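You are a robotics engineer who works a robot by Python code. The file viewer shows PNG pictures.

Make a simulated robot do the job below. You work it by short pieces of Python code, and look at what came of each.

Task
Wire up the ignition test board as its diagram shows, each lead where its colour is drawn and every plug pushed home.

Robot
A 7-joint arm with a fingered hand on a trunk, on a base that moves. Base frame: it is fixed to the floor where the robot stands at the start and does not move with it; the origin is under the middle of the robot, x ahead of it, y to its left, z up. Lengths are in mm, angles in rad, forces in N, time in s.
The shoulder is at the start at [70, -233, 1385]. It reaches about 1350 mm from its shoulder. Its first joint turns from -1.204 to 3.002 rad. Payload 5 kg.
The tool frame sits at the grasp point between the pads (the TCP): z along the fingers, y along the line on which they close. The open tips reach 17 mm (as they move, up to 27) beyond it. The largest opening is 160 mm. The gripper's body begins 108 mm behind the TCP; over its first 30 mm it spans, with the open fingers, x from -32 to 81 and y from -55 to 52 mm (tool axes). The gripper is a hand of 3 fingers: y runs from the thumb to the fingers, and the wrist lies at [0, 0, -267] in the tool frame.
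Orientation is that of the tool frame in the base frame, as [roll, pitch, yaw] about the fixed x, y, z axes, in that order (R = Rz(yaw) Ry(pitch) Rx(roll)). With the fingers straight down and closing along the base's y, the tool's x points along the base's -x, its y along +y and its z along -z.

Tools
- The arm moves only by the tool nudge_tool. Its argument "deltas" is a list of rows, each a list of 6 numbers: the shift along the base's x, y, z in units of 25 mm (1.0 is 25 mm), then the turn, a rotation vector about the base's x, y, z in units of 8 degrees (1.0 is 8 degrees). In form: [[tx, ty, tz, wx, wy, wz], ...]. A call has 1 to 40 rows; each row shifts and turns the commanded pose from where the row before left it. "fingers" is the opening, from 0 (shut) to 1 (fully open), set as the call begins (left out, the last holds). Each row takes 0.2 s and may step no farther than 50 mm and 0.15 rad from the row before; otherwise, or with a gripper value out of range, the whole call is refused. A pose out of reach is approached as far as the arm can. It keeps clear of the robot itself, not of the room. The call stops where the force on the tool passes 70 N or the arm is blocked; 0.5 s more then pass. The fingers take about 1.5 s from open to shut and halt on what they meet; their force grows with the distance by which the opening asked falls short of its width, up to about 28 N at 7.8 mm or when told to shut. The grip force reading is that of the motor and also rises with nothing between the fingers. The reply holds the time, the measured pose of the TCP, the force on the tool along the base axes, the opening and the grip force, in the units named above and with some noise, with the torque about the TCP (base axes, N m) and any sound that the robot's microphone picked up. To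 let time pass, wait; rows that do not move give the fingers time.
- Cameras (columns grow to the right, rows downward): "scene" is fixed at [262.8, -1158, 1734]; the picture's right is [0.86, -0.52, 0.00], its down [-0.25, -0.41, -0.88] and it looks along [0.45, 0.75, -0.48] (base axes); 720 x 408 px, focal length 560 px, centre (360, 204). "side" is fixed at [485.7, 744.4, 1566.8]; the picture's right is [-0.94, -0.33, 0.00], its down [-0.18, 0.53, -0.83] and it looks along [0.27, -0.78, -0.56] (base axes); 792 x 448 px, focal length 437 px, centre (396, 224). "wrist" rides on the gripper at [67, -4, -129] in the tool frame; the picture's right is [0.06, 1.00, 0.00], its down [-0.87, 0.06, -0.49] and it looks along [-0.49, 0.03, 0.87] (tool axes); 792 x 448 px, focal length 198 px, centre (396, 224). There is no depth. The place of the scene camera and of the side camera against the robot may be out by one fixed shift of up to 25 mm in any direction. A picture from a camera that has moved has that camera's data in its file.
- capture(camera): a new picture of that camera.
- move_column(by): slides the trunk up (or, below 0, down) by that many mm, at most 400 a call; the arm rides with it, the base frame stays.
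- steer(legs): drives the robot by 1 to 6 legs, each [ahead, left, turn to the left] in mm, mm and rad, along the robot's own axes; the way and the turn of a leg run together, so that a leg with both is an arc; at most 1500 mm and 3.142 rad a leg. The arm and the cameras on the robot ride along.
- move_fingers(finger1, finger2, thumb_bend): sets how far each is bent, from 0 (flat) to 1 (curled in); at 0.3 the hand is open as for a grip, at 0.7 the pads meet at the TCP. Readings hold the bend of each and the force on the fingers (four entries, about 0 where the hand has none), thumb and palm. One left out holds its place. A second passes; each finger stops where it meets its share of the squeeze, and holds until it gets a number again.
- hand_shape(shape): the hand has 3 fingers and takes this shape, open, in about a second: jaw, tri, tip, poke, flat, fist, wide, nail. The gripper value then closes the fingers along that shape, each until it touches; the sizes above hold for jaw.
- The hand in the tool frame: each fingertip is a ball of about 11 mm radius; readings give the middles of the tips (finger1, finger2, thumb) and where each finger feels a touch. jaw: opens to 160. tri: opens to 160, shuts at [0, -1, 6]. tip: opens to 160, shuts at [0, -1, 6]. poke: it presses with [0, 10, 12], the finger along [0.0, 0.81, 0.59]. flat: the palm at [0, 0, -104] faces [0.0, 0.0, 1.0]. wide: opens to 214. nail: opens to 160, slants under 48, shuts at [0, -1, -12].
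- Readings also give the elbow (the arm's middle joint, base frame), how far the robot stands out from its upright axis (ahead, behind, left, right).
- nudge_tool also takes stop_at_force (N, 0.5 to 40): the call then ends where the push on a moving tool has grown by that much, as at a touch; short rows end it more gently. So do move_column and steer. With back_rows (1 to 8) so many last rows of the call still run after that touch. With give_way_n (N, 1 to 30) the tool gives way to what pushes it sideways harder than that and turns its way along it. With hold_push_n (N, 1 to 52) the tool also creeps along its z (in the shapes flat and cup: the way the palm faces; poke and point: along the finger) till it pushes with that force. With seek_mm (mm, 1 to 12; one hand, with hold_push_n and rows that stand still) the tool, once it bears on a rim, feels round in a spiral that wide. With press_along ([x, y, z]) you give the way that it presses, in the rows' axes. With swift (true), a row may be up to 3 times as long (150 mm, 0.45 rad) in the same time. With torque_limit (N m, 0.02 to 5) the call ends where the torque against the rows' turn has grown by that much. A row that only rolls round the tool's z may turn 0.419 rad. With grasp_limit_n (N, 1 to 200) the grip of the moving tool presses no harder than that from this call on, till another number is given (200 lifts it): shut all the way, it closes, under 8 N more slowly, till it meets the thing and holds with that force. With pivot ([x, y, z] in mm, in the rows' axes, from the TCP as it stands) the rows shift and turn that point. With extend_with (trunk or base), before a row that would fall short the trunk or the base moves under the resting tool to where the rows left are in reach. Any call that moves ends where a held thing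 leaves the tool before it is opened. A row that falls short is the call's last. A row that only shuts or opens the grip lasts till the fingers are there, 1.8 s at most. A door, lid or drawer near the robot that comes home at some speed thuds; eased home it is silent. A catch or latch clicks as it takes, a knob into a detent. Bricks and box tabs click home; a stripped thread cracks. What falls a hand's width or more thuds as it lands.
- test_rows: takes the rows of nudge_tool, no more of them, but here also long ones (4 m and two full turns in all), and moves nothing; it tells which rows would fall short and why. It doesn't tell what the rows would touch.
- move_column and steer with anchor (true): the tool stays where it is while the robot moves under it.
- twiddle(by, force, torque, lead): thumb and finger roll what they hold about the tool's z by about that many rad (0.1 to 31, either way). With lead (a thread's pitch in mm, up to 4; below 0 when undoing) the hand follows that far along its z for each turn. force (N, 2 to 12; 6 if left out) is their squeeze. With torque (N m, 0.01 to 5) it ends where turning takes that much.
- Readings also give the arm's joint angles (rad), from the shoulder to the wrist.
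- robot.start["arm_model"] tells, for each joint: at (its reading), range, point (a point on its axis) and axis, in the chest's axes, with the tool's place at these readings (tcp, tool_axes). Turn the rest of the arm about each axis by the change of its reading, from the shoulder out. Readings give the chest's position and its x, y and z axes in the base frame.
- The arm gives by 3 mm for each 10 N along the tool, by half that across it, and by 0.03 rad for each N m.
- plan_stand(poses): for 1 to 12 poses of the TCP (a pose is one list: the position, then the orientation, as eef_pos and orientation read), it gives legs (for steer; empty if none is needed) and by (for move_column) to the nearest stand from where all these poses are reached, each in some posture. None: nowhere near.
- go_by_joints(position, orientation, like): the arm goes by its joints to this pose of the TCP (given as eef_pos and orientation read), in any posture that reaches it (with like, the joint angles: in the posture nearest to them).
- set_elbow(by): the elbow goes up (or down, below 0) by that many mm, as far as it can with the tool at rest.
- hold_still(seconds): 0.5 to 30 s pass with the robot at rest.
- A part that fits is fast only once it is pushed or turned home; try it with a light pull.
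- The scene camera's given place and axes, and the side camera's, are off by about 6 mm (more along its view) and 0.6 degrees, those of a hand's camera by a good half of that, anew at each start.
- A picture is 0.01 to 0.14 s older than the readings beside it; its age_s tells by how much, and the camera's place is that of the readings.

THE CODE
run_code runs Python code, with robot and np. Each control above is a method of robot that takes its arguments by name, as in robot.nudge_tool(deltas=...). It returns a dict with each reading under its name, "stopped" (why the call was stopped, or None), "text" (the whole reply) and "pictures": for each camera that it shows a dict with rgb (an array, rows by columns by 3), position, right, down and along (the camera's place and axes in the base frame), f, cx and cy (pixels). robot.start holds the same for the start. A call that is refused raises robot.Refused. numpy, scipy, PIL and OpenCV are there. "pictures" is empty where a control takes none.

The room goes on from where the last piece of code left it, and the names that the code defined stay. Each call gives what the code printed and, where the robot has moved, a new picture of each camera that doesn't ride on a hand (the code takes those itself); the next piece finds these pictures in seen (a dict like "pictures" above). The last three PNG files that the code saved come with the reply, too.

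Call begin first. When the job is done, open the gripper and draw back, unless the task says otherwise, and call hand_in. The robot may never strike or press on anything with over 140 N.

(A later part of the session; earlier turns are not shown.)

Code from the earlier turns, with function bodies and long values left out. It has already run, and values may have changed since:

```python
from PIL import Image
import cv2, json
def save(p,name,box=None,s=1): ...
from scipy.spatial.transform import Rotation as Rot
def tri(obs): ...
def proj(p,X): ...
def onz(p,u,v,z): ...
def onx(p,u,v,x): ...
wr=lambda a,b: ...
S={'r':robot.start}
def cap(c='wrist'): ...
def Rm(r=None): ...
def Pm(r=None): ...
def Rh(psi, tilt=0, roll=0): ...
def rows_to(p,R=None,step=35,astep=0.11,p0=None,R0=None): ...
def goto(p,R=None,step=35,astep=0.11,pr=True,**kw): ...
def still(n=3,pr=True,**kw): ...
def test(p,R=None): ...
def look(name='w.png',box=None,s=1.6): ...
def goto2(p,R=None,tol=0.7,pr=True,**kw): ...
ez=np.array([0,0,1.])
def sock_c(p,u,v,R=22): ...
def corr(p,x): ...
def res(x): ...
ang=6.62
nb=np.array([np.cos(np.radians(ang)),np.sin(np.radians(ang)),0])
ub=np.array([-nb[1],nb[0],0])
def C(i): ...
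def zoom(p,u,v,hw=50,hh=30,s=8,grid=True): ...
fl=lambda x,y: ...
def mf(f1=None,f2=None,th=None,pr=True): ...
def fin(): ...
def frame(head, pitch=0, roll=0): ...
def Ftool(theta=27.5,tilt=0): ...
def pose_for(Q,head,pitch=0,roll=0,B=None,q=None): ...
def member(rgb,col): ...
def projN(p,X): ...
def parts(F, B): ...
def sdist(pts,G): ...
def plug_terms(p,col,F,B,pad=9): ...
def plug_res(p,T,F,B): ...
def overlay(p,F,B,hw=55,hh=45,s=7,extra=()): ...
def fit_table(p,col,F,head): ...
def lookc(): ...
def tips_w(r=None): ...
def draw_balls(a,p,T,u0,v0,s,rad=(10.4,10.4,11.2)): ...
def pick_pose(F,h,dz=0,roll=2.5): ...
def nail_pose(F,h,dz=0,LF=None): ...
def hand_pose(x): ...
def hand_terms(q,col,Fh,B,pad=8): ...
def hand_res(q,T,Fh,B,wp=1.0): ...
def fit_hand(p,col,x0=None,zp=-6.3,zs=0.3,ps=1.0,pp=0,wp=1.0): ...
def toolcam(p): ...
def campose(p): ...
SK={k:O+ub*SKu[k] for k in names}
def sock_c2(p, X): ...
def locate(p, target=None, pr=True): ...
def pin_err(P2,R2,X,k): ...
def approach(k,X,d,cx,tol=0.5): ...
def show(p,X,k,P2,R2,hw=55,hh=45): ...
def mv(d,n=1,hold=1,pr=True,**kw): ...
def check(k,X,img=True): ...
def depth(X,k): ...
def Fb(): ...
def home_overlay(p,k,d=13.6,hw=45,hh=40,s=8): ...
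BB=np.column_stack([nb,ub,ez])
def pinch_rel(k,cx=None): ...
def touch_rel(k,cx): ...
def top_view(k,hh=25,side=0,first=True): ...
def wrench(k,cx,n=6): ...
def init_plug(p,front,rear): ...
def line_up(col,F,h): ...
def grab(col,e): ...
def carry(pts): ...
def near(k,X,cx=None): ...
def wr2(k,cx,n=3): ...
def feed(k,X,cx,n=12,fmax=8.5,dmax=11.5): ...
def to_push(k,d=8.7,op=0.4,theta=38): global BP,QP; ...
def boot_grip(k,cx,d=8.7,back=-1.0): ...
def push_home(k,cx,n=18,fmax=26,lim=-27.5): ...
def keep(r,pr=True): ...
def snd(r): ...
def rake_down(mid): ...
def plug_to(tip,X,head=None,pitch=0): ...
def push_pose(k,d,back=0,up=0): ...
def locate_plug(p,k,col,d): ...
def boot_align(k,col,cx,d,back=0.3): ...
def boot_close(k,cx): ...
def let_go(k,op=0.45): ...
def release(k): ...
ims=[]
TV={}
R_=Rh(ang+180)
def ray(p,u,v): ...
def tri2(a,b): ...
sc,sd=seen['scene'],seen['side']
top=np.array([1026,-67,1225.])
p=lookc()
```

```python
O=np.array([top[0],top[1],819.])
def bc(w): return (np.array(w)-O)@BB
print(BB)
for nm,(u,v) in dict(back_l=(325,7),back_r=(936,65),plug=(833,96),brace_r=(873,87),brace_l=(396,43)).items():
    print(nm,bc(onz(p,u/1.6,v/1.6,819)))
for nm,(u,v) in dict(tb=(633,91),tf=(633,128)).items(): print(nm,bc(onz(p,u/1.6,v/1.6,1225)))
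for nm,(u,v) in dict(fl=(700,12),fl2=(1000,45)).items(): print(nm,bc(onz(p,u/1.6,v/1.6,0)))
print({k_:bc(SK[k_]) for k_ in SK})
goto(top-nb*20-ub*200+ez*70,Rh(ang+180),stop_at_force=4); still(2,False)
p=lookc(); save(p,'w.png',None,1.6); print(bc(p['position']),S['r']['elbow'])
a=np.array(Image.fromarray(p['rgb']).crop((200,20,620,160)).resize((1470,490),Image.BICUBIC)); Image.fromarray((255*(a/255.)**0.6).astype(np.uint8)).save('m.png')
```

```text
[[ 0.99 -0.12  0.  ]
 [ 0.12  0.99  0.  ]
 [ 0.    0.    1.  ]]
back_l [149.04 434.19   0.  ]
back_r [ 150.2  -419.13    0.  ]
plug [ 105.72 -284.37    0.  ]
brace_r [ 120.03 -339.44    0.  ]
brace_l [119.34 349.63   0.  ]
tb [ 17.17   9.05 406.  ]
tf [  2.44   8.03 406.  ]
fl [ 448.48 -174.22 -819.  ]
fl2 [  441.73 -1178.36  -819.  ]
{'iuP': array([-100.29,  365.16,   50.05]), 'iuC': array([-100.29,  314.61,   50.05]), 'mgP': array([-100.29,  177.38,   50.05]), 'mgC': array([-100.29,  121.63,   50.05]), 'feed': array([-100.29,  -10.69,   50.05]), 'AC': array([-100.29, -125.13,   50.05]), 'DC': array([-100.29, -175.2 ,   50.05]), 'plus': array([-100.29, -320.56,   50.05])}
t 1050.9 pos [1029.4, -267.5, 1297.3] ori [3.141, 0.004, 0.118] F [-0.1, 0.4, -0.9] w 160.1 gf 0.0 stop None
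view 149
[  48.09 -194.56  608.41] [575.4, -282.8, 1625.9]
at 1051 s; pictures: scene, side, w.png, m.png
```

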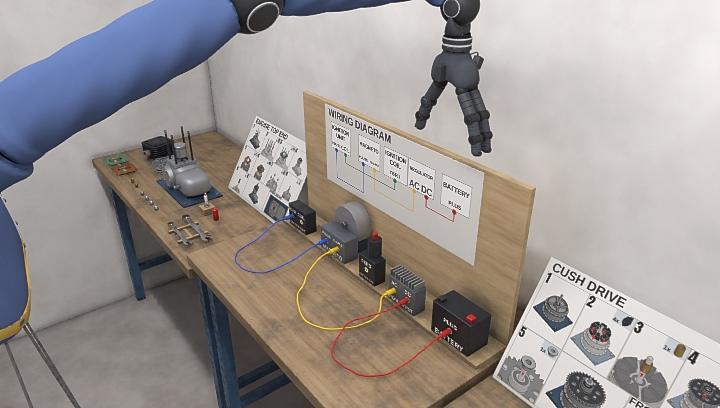

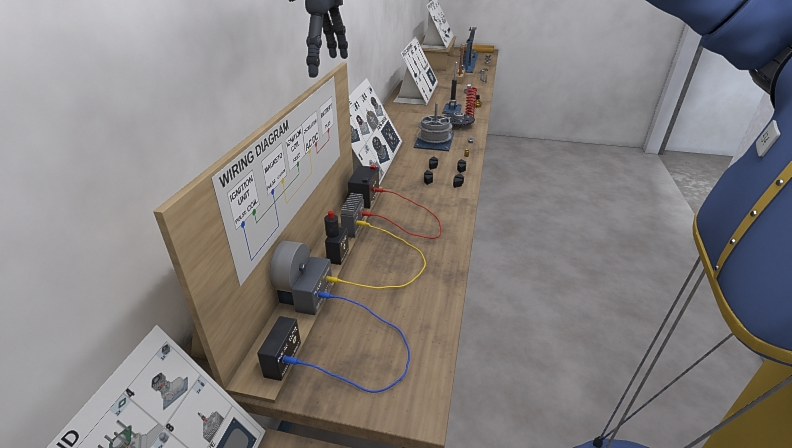

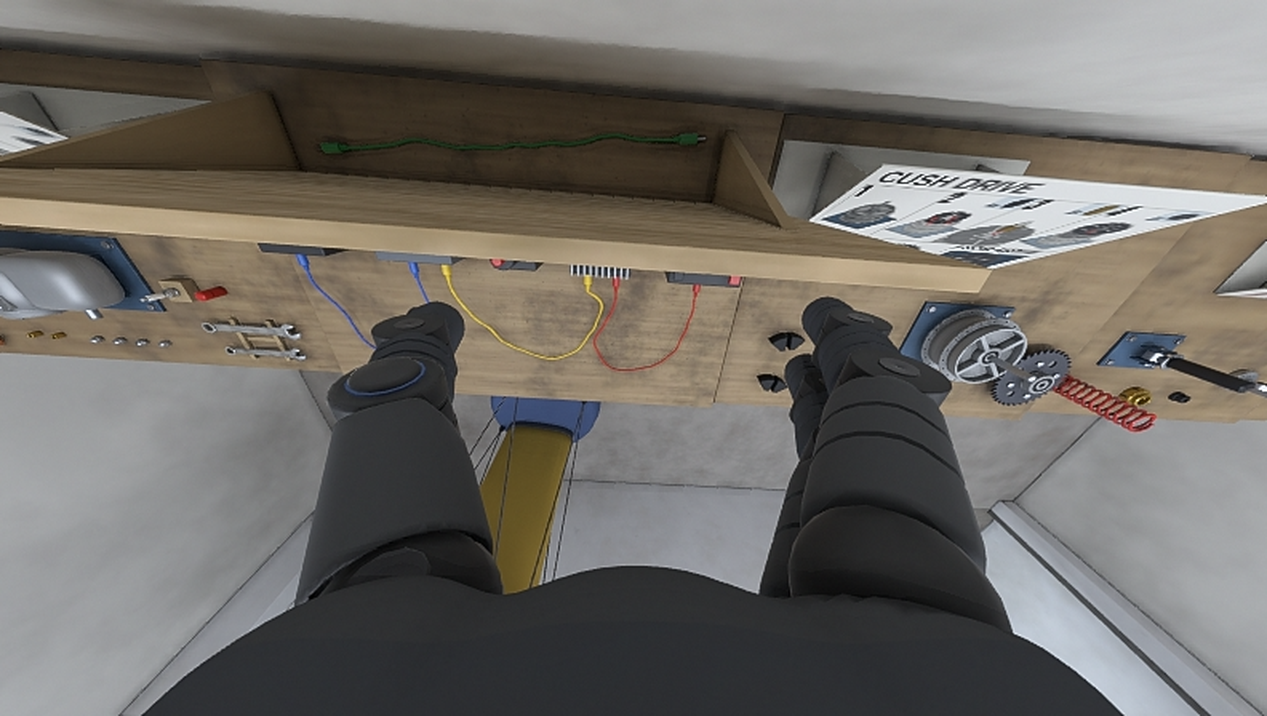

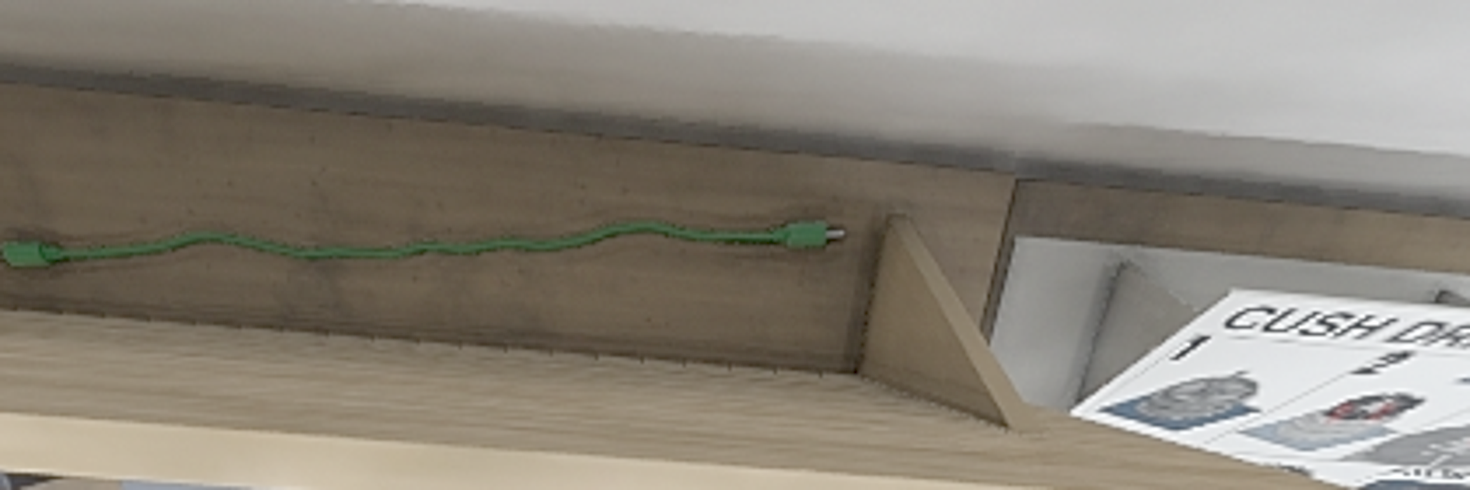

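```python
import pprint
pprint.pprint(robot.start['arm_model'],width=200)
print(S['r']['text'])
pB=p; pA=C(148)
def cz(u,v): return (200+u/3.5,20+v/3.5)
for nm,(u,v) in dict(edge1=cz(300,100),edge2=cz(900,162),plugR_front=cz(828,235),plugR_rear=cz(783,236),plugL_f=cz(5,252),plugL_r=cz(45,254),board_foot=cz(600,357),brace_foot=cz(858,374),brace_tip=cz(890,215),braceL_foot=(301/1.6,170/1.6),braceL_tip=(268/1.6,91/1.6)).items():
    print(nm,bc(onz(pB,u,v,825 if 'plug' in nm else 819)))
for nm,(u,v) in dict(fl1=cz(300,82),fl2=cz(900,143)).items(): print(nm,bc(onz(pB,u,v,0)),bc(onz(pB,u,v,819)))
a=np.array(Image.fromarray(pA['rgb']).crop((200,0,620,100)).resize((1470,350),Image.BICUBIC)); Image.fromarray((255*(a/255.)**0.6).astype(np.uint8)).save('m.png')
```

```text
{'at': [2.42583, 0.03944, -1.85092, 1.99962, -0.95644, 0.66916, 2.05198],
 'axis': [[0.0, -1.0, 0.0012], [0.757, -0.0008, -0.6535], [0.653, -0.0386, 0.7564], [-0.7203, 0.277, 0.6359], [0.6912, 0.3642, 0.6242], [-0.4632, 0.8863, -0.0042], [0.0064, -0.0013, -1.0]],
 'point': [[65.0, -143.7, 0.9], [65.0, -231.6, 1.0], [175.0, -238.1, 128.5], [440.5, -217.1, 420.1], [441.7, 173.8, 251.1], [493.9, 200.8, 177.5], [494.3, 200.7, 122.5]],
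 'range': [[-1.15192, 2.96706], [-0.40143, 2.56563], [-2.56563, 2.56563], [0.03491, 2.51327], [-1.46608, 1.46608], [-2.00713, 2.00713], [-3.00197, 3.00197]],
 'slides': [False, False, False, False, False, False, False],
 'tcp': [495.6, 200.4, -89.2],
 'tool_axes': [[-1.0, -0.0005, -0.0064], [-0.0005, 1.0, -0.0013], [0.0064, -0.0013, -1.0]]}
time_s: 1051.3
eef_pos: [1029.4, -267.2, 1297.1]
orientation: [3.141, 0.004, 0.118]
ft_force: [0.3, -0.5, 0.0]
mean force: [-0.56, -0.45, 0.27]
wrist_torque: [0.0, 0.05, 0.01]
width: 160.1
grasp_force: 0.0
shape: jaw
bend: [0.3, 0.3, 0.3]
finger forces: [0.0, 0.0, 0.0, 0.0, 0.0, 0.0]
fingertips: [[14.8, 90.2, 6.9], [-14.9, 91.1, 6.5], [-0.3, -91.6, 5.0]]
joint angles: [2.072, 0.129, -2.534, 0.703, -1.426, 0.977, -2.869]
elbow: [575.4, -282.8, 1625.9]
joints allow a turn about the tool's z of: [5.934, -0.175]
trunk travel left (down, up): [-775.0, 165.0]
robot x, y, heading: [-3.4, 1.5, 0.005]
stands out: [1119.0, 280.0, 280.0, 382.0]
chest position: [9.0, -2.8, 1382.7]
chest axes: [[1.0, 0.0, -0.0059], [0.0, 1.0, 0.0027], [0.0059, -0.0027, 1.0]]
edge1 [155.69  72.87   0.  ]
edge2 [ 151.24 -336.08    0.  ]
plugR_front [ 105.73 -292.41    6.  ]
plugR_rear [ 102.89 -260.29    6.  ]
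plugL_f [ 54.07 301.03   6.  ]
plugL_r [ 54.84 272.56   6.  ]
board_foot [  15.96 -129.23    0.  ]
brace_foot [  18.2  -332.55    0.  ]
brace_tip [ 121.1  -335.64    0.  ]
braceL_foot [ 19.29 354.16   0.  ]
braceL_tip [120.63 357.57   0.  ]
fl1 [ 322.36  428.45 -819.  ] [164.99  70.98   0.  ]
fl2 [ 314.02 -521.19 -819.  ] [ 161.44 -333.78    0.  ]
at 1051 s; pictures: m.png
```

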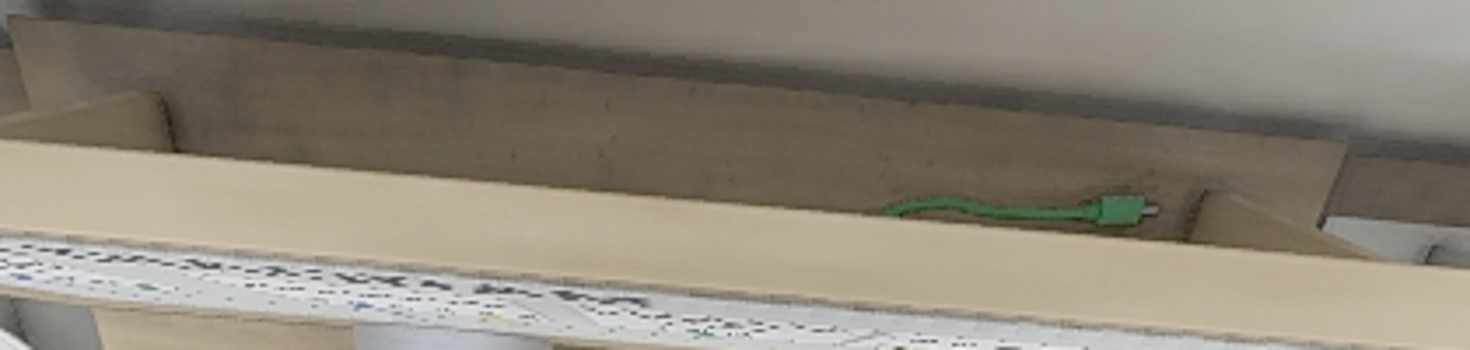

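```python
sc,sd=seen['scene'],seen['side']
s0=robot.start['pictures']
a=onz(sc,30,321,0); b=onz(sc,130,298,0); print('left wall',bc(a),bc(b))
for u,v in [(201,10),(215,120)]:
    o,d=ray(sc,u,v); L=(bc(a)[1]+bc(b)[1])/2; t=(L-bc(o)[1])/(d@ub); print('corner',bc(o+t*d))
a=onz(sd,492,134,0); b=onz(sd,640,147,0); print('right wall',bc(a),bc(b))
for u,v in [(419,3),(420,30)]:
    o,d=ray(sd,u,v); L=(bc(a)[1]+bc(b)[1])/2; t=(L-bc(o)[1])/(d@ub); print('corner',bc(o+t*d))
for nm,(u,v) in dict(frontL=(445,445),frontR=(470,250)).items(): print(nm,bc(onz(sd,u,v,819)))
Image.fromarray(zoom(sc,130,200,130,200,3)).save('s.png')
Image.fromarray(zoom(sd,500,90,150,90,4)).save('m.png')
print(bc([0,0,0]))
```

```text
left wall [-859.7  1552.12 -819.  ] [-434.87 1439.81 -819.  ]
corner [ 147.78 1495.97  474.23]
corner [ 145.89 1495.97  -41.1 ]
right wall [ -487.43 -2986.88  -819.  ] [-1738.79 -2972.9   -819.  ]
corner [  218.44 -2979.89   237.18]
corner [  203.99 -2979.89    36.23]
frontL [-437.54  447.1     0.  ]
frontR [-436.11 -121.24    0.  ]
[-1011.44   184.83  -819.  ]
at 1051 s; pictures: s.png, m.png
```

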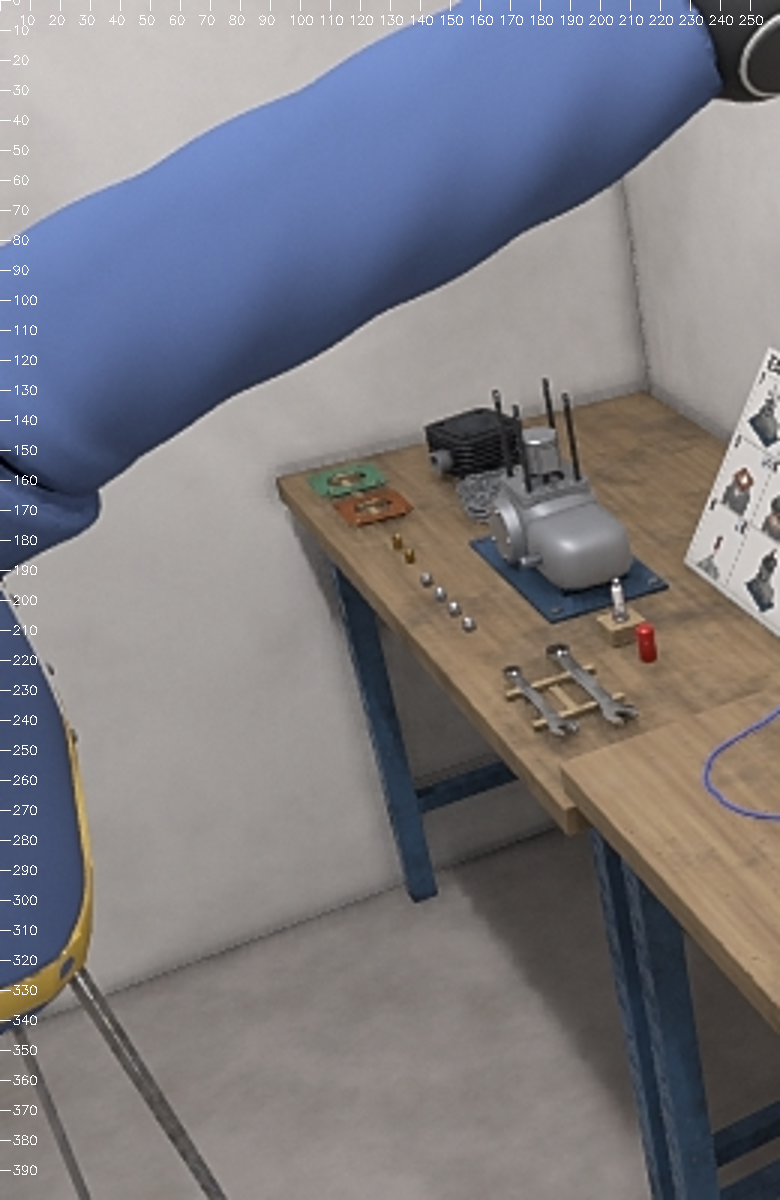

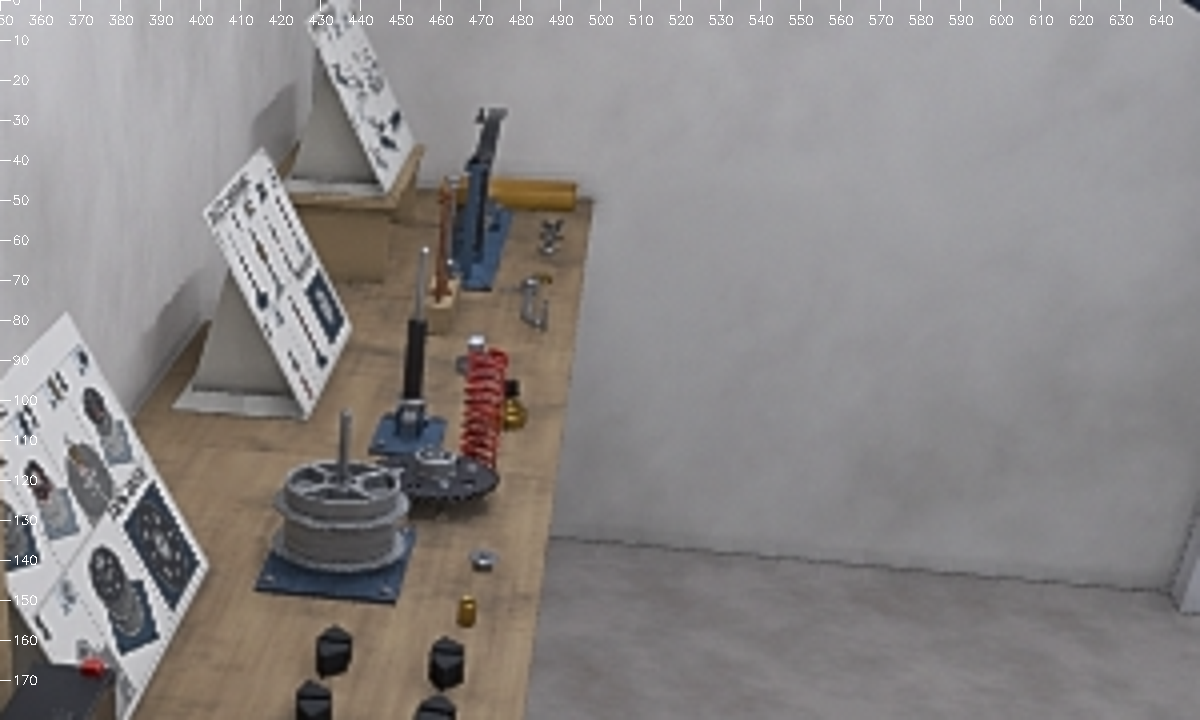

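```python
def W(i,l,z): return O+nb*i+ub*l+ez*(z-819)
PV=[pA,pB]
for i_ in [30,-60]:
    goto(W(i_,-200,1295),Rh(ang+180),stop_at_force=3); still(3,False); PV.append(lookc())
# rectified strips: project onto z=819 plane
def rect(p,z=819,i0=-20,i1=260,l0=450,l1=-450,s=1.5):
    I,Lf=np.meshgrid(np.arange(i1,i0,-1/s),np.arange(l0,l1,-1/s),indexing='ij')
    Pw=O+I[...,None]*nb+Lf[...,None]*ub+(z-819)*ez-np.array(p['position'])
    d=Pw@np.array(p['along']); u=p['cx']+p['f']*(Pw@np.array(p['right']))/d-0.5; v=p['cy']+p['f']*(Pw@np.array(p['down']))/d-0.5
    a=cv2.remap(np.ascontiguousarray(p['rgb']),u.astype(np.float32),v.astype(np.float32),cv2.INTER_CUBIC); a=(255*(a/255.)**0.6).astype(np.uint8)
    for i in range(int(np.ceil(i0/20))*20,i1,20):
        y=int((i1-i)*s); cv2.line(a,(0,y),(12,y),(255,0,0),1); cv2.putText(a,str(i),(14,y+4),0,0.4,(255,0,0),1)
    for l in range(int(np.ceil(l1/50))*50,l0,50):
        x=int((l0-l)*s); cv2.line(a,(x,0),(x,10),(255,0,0),1); cv2.putText(a,str(l),(x-12,22),0,0.4,(255,0,0),1)
    return a
for q in PV: print(bc(q['position']))
Image.fromarray(np.vstack([rect(q,i0=0,i1=220) for q in [PV[2],PV[1],PV[3]]])).save('m.png')
save(PV[2],'w.png',None,1.6)
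```

```text
t 1052.4 pos [1039.5, -267.5, 1296.1] ori [3.141, -0.01, 0.114] F [0.3, -0.5, 0.7] w 160.1 gf 0.1 stop None
view 150
t 1056.1 pos [988.8, -273.2, 1295.9] ori [-3.138, -0.004, 0.115] F [0.4, 1.0, -0.1] w 160.1 gf 0.0 stop None
view 151
[-18.99   6.41 606.21]
[  48.09 -194.56  608.41]
[  57.54 -196.17  607.52]
[   6.24 -195.05  606.31]
at 1057 s; pictures: scene, side, m.png, w.png
```

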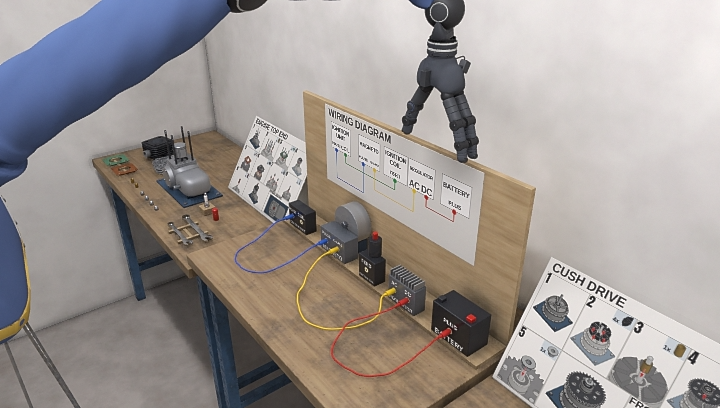

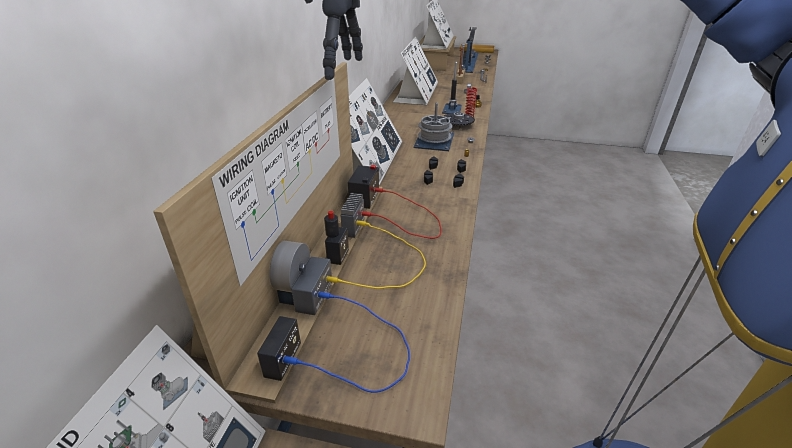

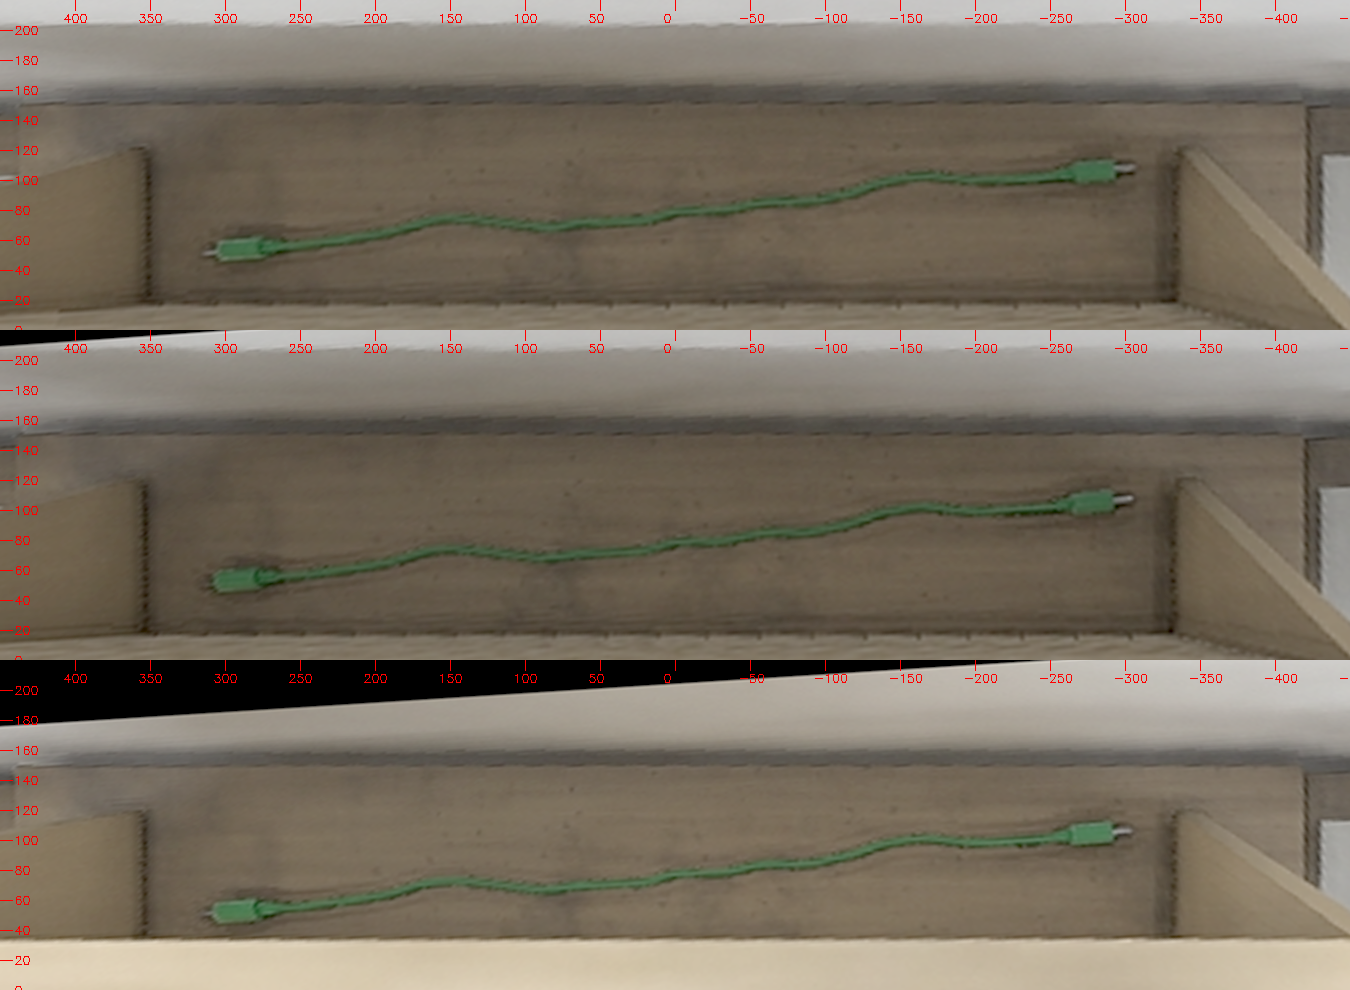

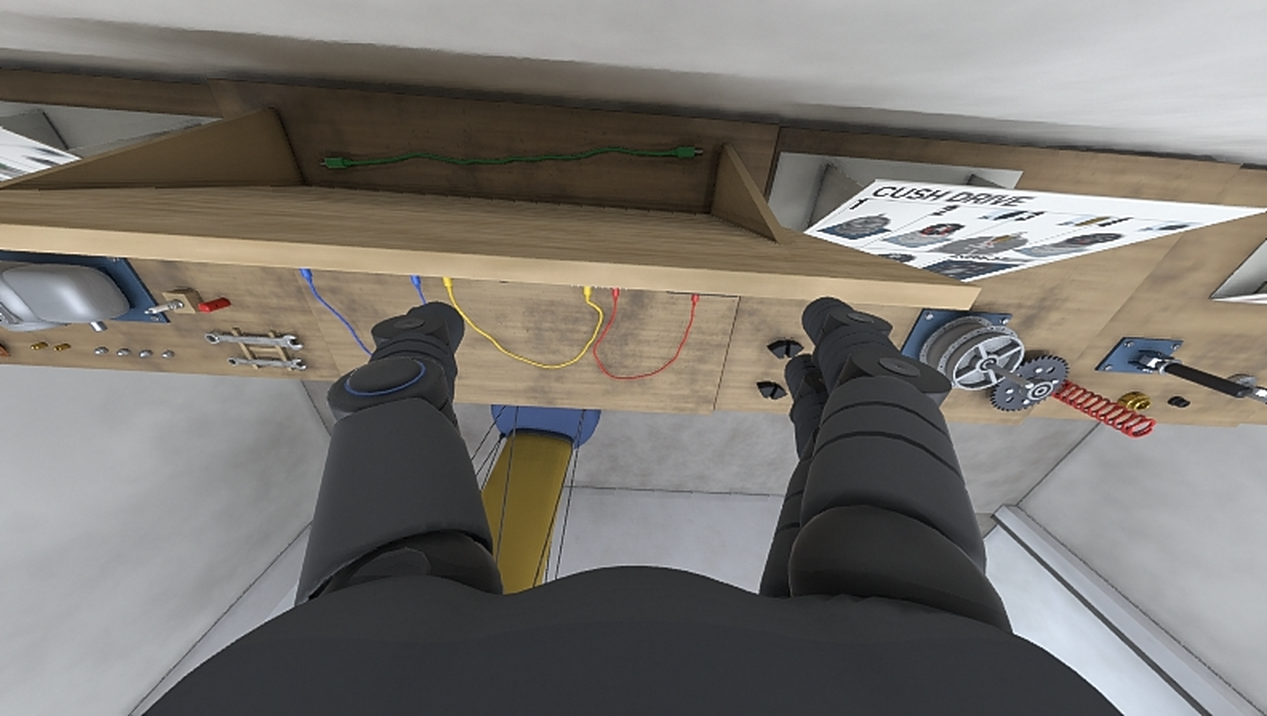

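```python
sd=seen['side']; al=np.array(sd['along']); dn=np.array(sd['down']); cp=np.array(sd['position'])
Rv=np.column_stack([al,np.cross(dn,al),dn]); Rv=Rot.from_matrix(Rv).as_matrix()
Pv=cp+al*560+dn*120; print(Pv)
goto(np.array([720,0,1250.]),Rh(ang+140))
goto(np.array([620,200,1200.]),Rh(109))
test(Pv,Rv)
```

```text
[ 614.91  371.04 1152.15]
t 1060.3 pos [720.8, 2.6, 1249.6] ori [3.136, 0.002, -0.582] F [-0.2, -0.5, 0.2] w 160.1 gf 0.1 stop None
t 1062.3 pos [621.3, 197.7, 1198.3] ori [-3.14, -0.004, -1.245] F [-0.4, 0.1, 0.0] w 160.1 gf 0.1 stop None
every row is in reach
fingertips at the last pose, as now bent (base frame): [[532.0, 334.0, 1138.0], [523.0, 357.0, 1155.0], [700.0, 405.0, 1149.0]]
at 1062 s; pictures: scene, side
```

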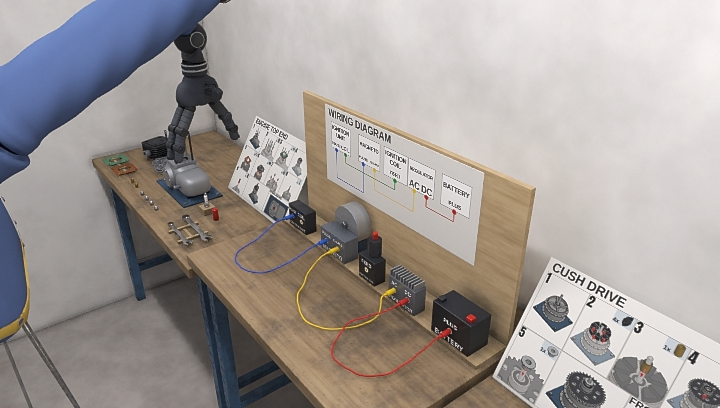

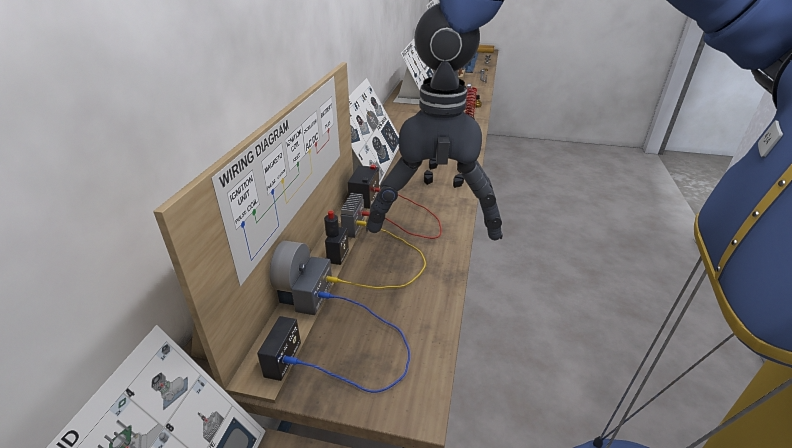

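```python
goto2(Pv,Rv,tol=1.5); still(2,False)
def outline(cam,ax=1,lab='',x0=0,s=2,zr=(-300,40),hw=110):
    q=cap(cam); P,R=Pm(),Rm()
    Z,Y=np.meshgrid(np.arange(zr[0],zr[1],1/s),np.arange(-hw,hw,1/s),indexing='ij')
    Pw=P+Z[...,None]*R[:,2]+Y[...,None]*R[:,ax]+x0*R[:,1-ax]-np.array(q['position'])
    d=Pw@np.array(q['along']); u=q['cx']+q['f']*(Pw@np.array(q['right']))/d-0.5; v=q['cy']+q['f']*(Pw@np.array(q['down']))/d-0.5
    a=cv2.remap(np.ascontiguousarray(q['rgb']),u.astype(np.float32),v.astype(np.float32),cv2.INTER_CUBIC); a=(255*(a/255.)**0.7).astype(np.uint8)
    for y in range(-100,101,20):
        x=int((y+hw)*s); 
        for yy in range(0,a.shape[0],8): a[yy:yy+2,x]=(255,255,0)
        cv2.putText(a,str(y),(x-12,a.shape[0]-6),0,0.35,(255,0,0),1)
    for z in range(int(np.ceil(zr[0]/50))*50,zr[1],50):
        y=int((z-zr[0])*s); cv2.line(a,(0,y),(10,y),(255,0,0),1); cv2.putText(a,str(z),(12,y+4),0,0.4,(255,0,0),1)
    cv2.putText(a,lab,(60,20),0,0.6,(0,255,0),2); return a
ims=[]
for sh,ops in [('jaw',[0.22,0.15,0.0]),('tip',[0.15]),('nail',[0.15]),('tri',[0.15])]:
    keep(robot.hand_shape(shape=sh),False)
    for op in ops:
        still(9,False,fingers=op,grasp_limit_n=8); print(sh,op,S['r']['width'],S['r']['bend'],S['r']['fingertips'])
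        ims.append(outline('side',1,f'{sh} {op}',zr=(-200,40)))
Image.fromarray(np.vstack([np.hstack(ims[:3]),np.hstack(ims[3:])])).save('m.png')
```

```text
t 1066.0 pos [614.8, 370.6, 1152.4] ori [3.139, 0.599, -1.241] F [-0.1, 0.1, -0.4] w 160.1 gf 0.0 stop None
jaw 0.22 35.1 [0.61, 0.61, 0.61] [[15.5, 28.4, 5.7], [-14.8, 28.8, 6.4], [0.3, -28.7, 5.1]]
jaw 0.15 24.5 [0.64, 0.64, 0.64] [[14.5, 22.7, 6.1], [-14.9, 21.3, 6.1], [-0.4, -23.4, 5.3]]
jaw 0.0 0.1 [0.72, 0.72, 0.7] [[15.2, 5.0, 6.2], [-15.7, 4.6, 6.1], [0.2, -8.0, 4.1]]
tip 0.15 25.1 [0.64, 0.64, 0.63] [[14.4, 21.4, 6.2], [-14.8, 22.5, 5.6], [0.3, -24.3, 4.8]]
nail 0.15 24.1 [0.7, 0.69, 0.55] [[15.2, 21.1, -10.4], [-15.1, 23.3, -11.9], [-0.2, -23.4, -12.9]]
tri 0.15 24.7 [0.64, 0.64, 0.64] [[15.4, 21.8, 5.8], [-14.8, 22.5, 5.7], [-0.1, -22.9, 4.5]]
at 1093 s; pictures: scene, side, m.png
```

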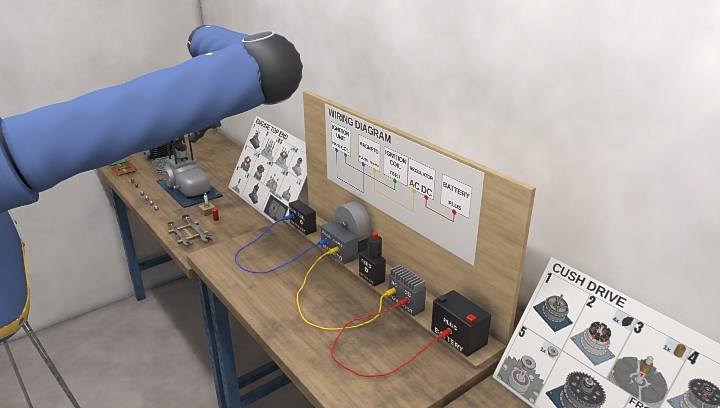

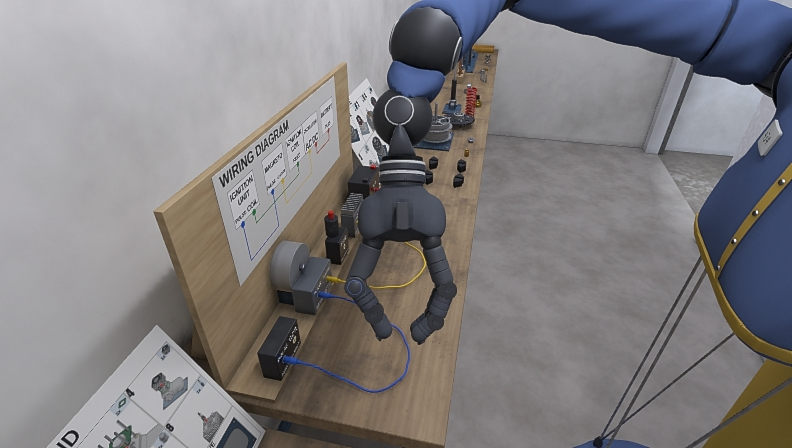

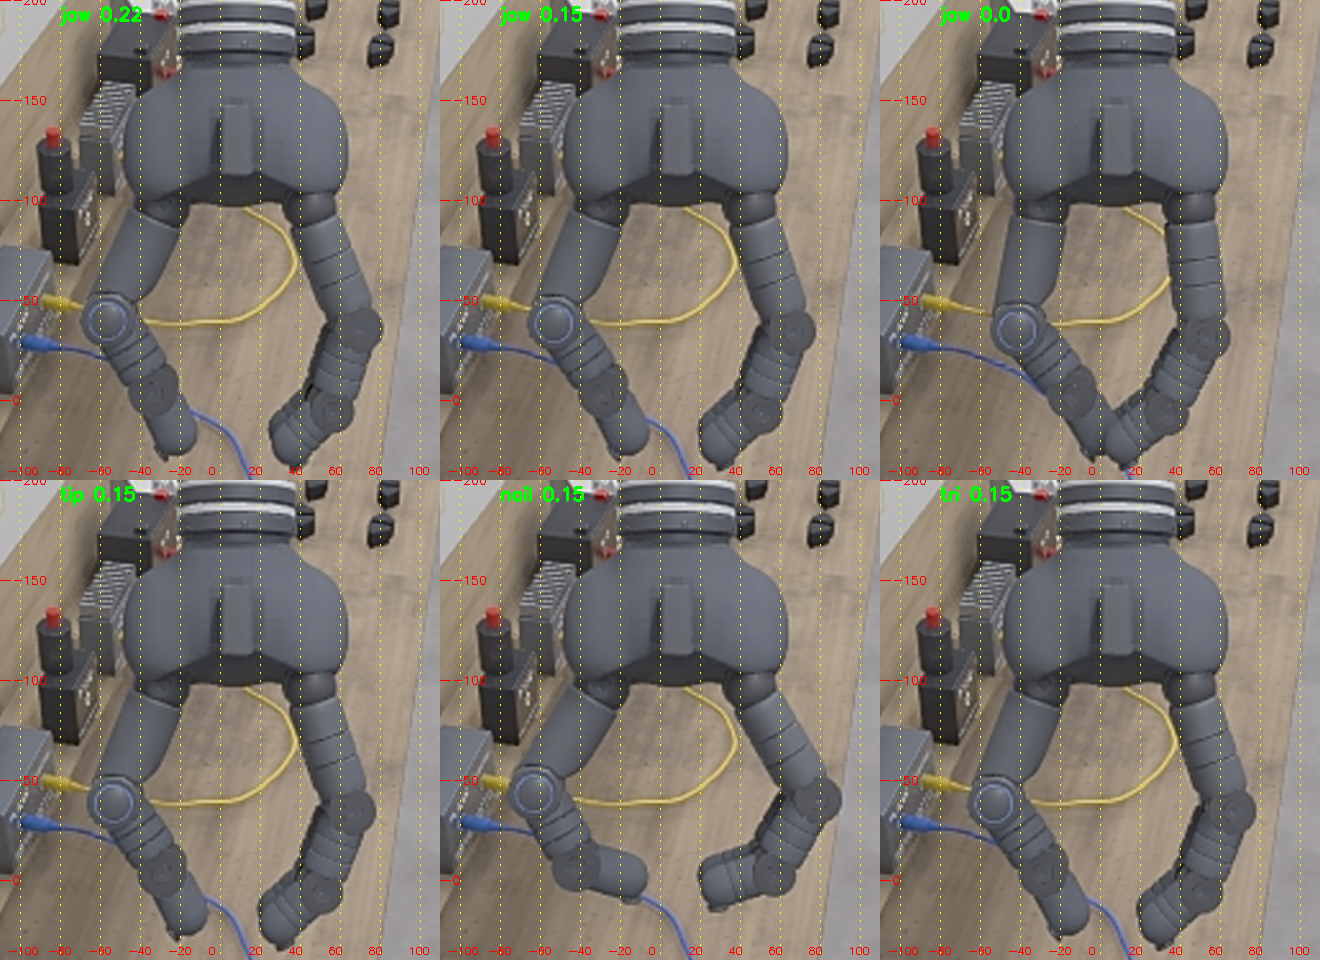

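```python
keep(robot.hand_shape(shape='nail'),False); still(8,False,fingers=0.3,grasp_limit_n=8); print(S['r']['fingertips'],S['r']['joints allow a turn about the tool\'s z of'])
def outline2(cam,lab='',s=2,zr=(-420,40),hw=110):
    q=cap(cam); P,R=Pm(),Rm(); ax=np.cross(R[:,2],np.array(q['along'])); ax/=np.linalg.norm(ax)
    Z,Y=np.meshgrid(np.arange(zr[0],zr[1],1/s),np.arange(-hw,hw,1/s),indexing='ij')
    Pw=P+(Z[...,None]+12)*R[:,2]+(Y[...,None]+8)*ax-np.array(q['position'])
    d=Pw@np.array(q['along']); u=q['cx']+q['f']*(Pw@np.array(q['right']))/d-0.5; v=q['cy']+q['f']*(Pw@np.array(q['down']))/d-0.5
    a=cv2.remap(np.ascontiguousarray(q['rgb']),u.astype(np.float32),v.astype(np.float32),cv2.INTER_CUBIC); a=(255*(a/255.)**0.7).astype(np.uint8)
    for y in range(-100,101,20):
        x=int((y+hw)*s); 
        for yy in range(0,a.shape[0],8): a[yy:yy+2,x]=(255,255,0)
        cv2.putText(a,str(y),(x-12,a.shape[0]-6),0,0.35,(255,0,0),1)
    for z in range(int(np.ceil(zr[0]/50))*50,zr[1],50):
        y=int((z-zr[0])*s); cv2.line(a,(0,y),(10,y),(255,0,0),1); cv2.putText(a,str(z),(12,y+4),0,0.4,(255,0,0),1)
    cv2.putText(a,lab,(60,20),0,0.6,(0,255,0),2); return a
ims=[]
for phi in [50,62,90]:
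    # fingers (+y) and camera (+x) both to the picture's right
    goto2(Pv,Rv@Rot.from_euler('z',phi,degrees=True).as_matrix(),tol=1.5,pr=False); still(3,False)
    ims.append(outline2('side',f'phi {phi}'))
Image.fromarray(np.hstack(ims)).save('m.png'); print(S['r']['joint angles'])
```

```text
[[15.9, 33.5, -11.4], [-15.1, 35.0, -10.6], [0.4, -35.2, -12.8]] [3.316, -3.316]
[1.593, 0.086, -1.466, 1.686, -1.096, 0.195, 1.339]
at 1108 s; pictures: scene, side, m.png
```

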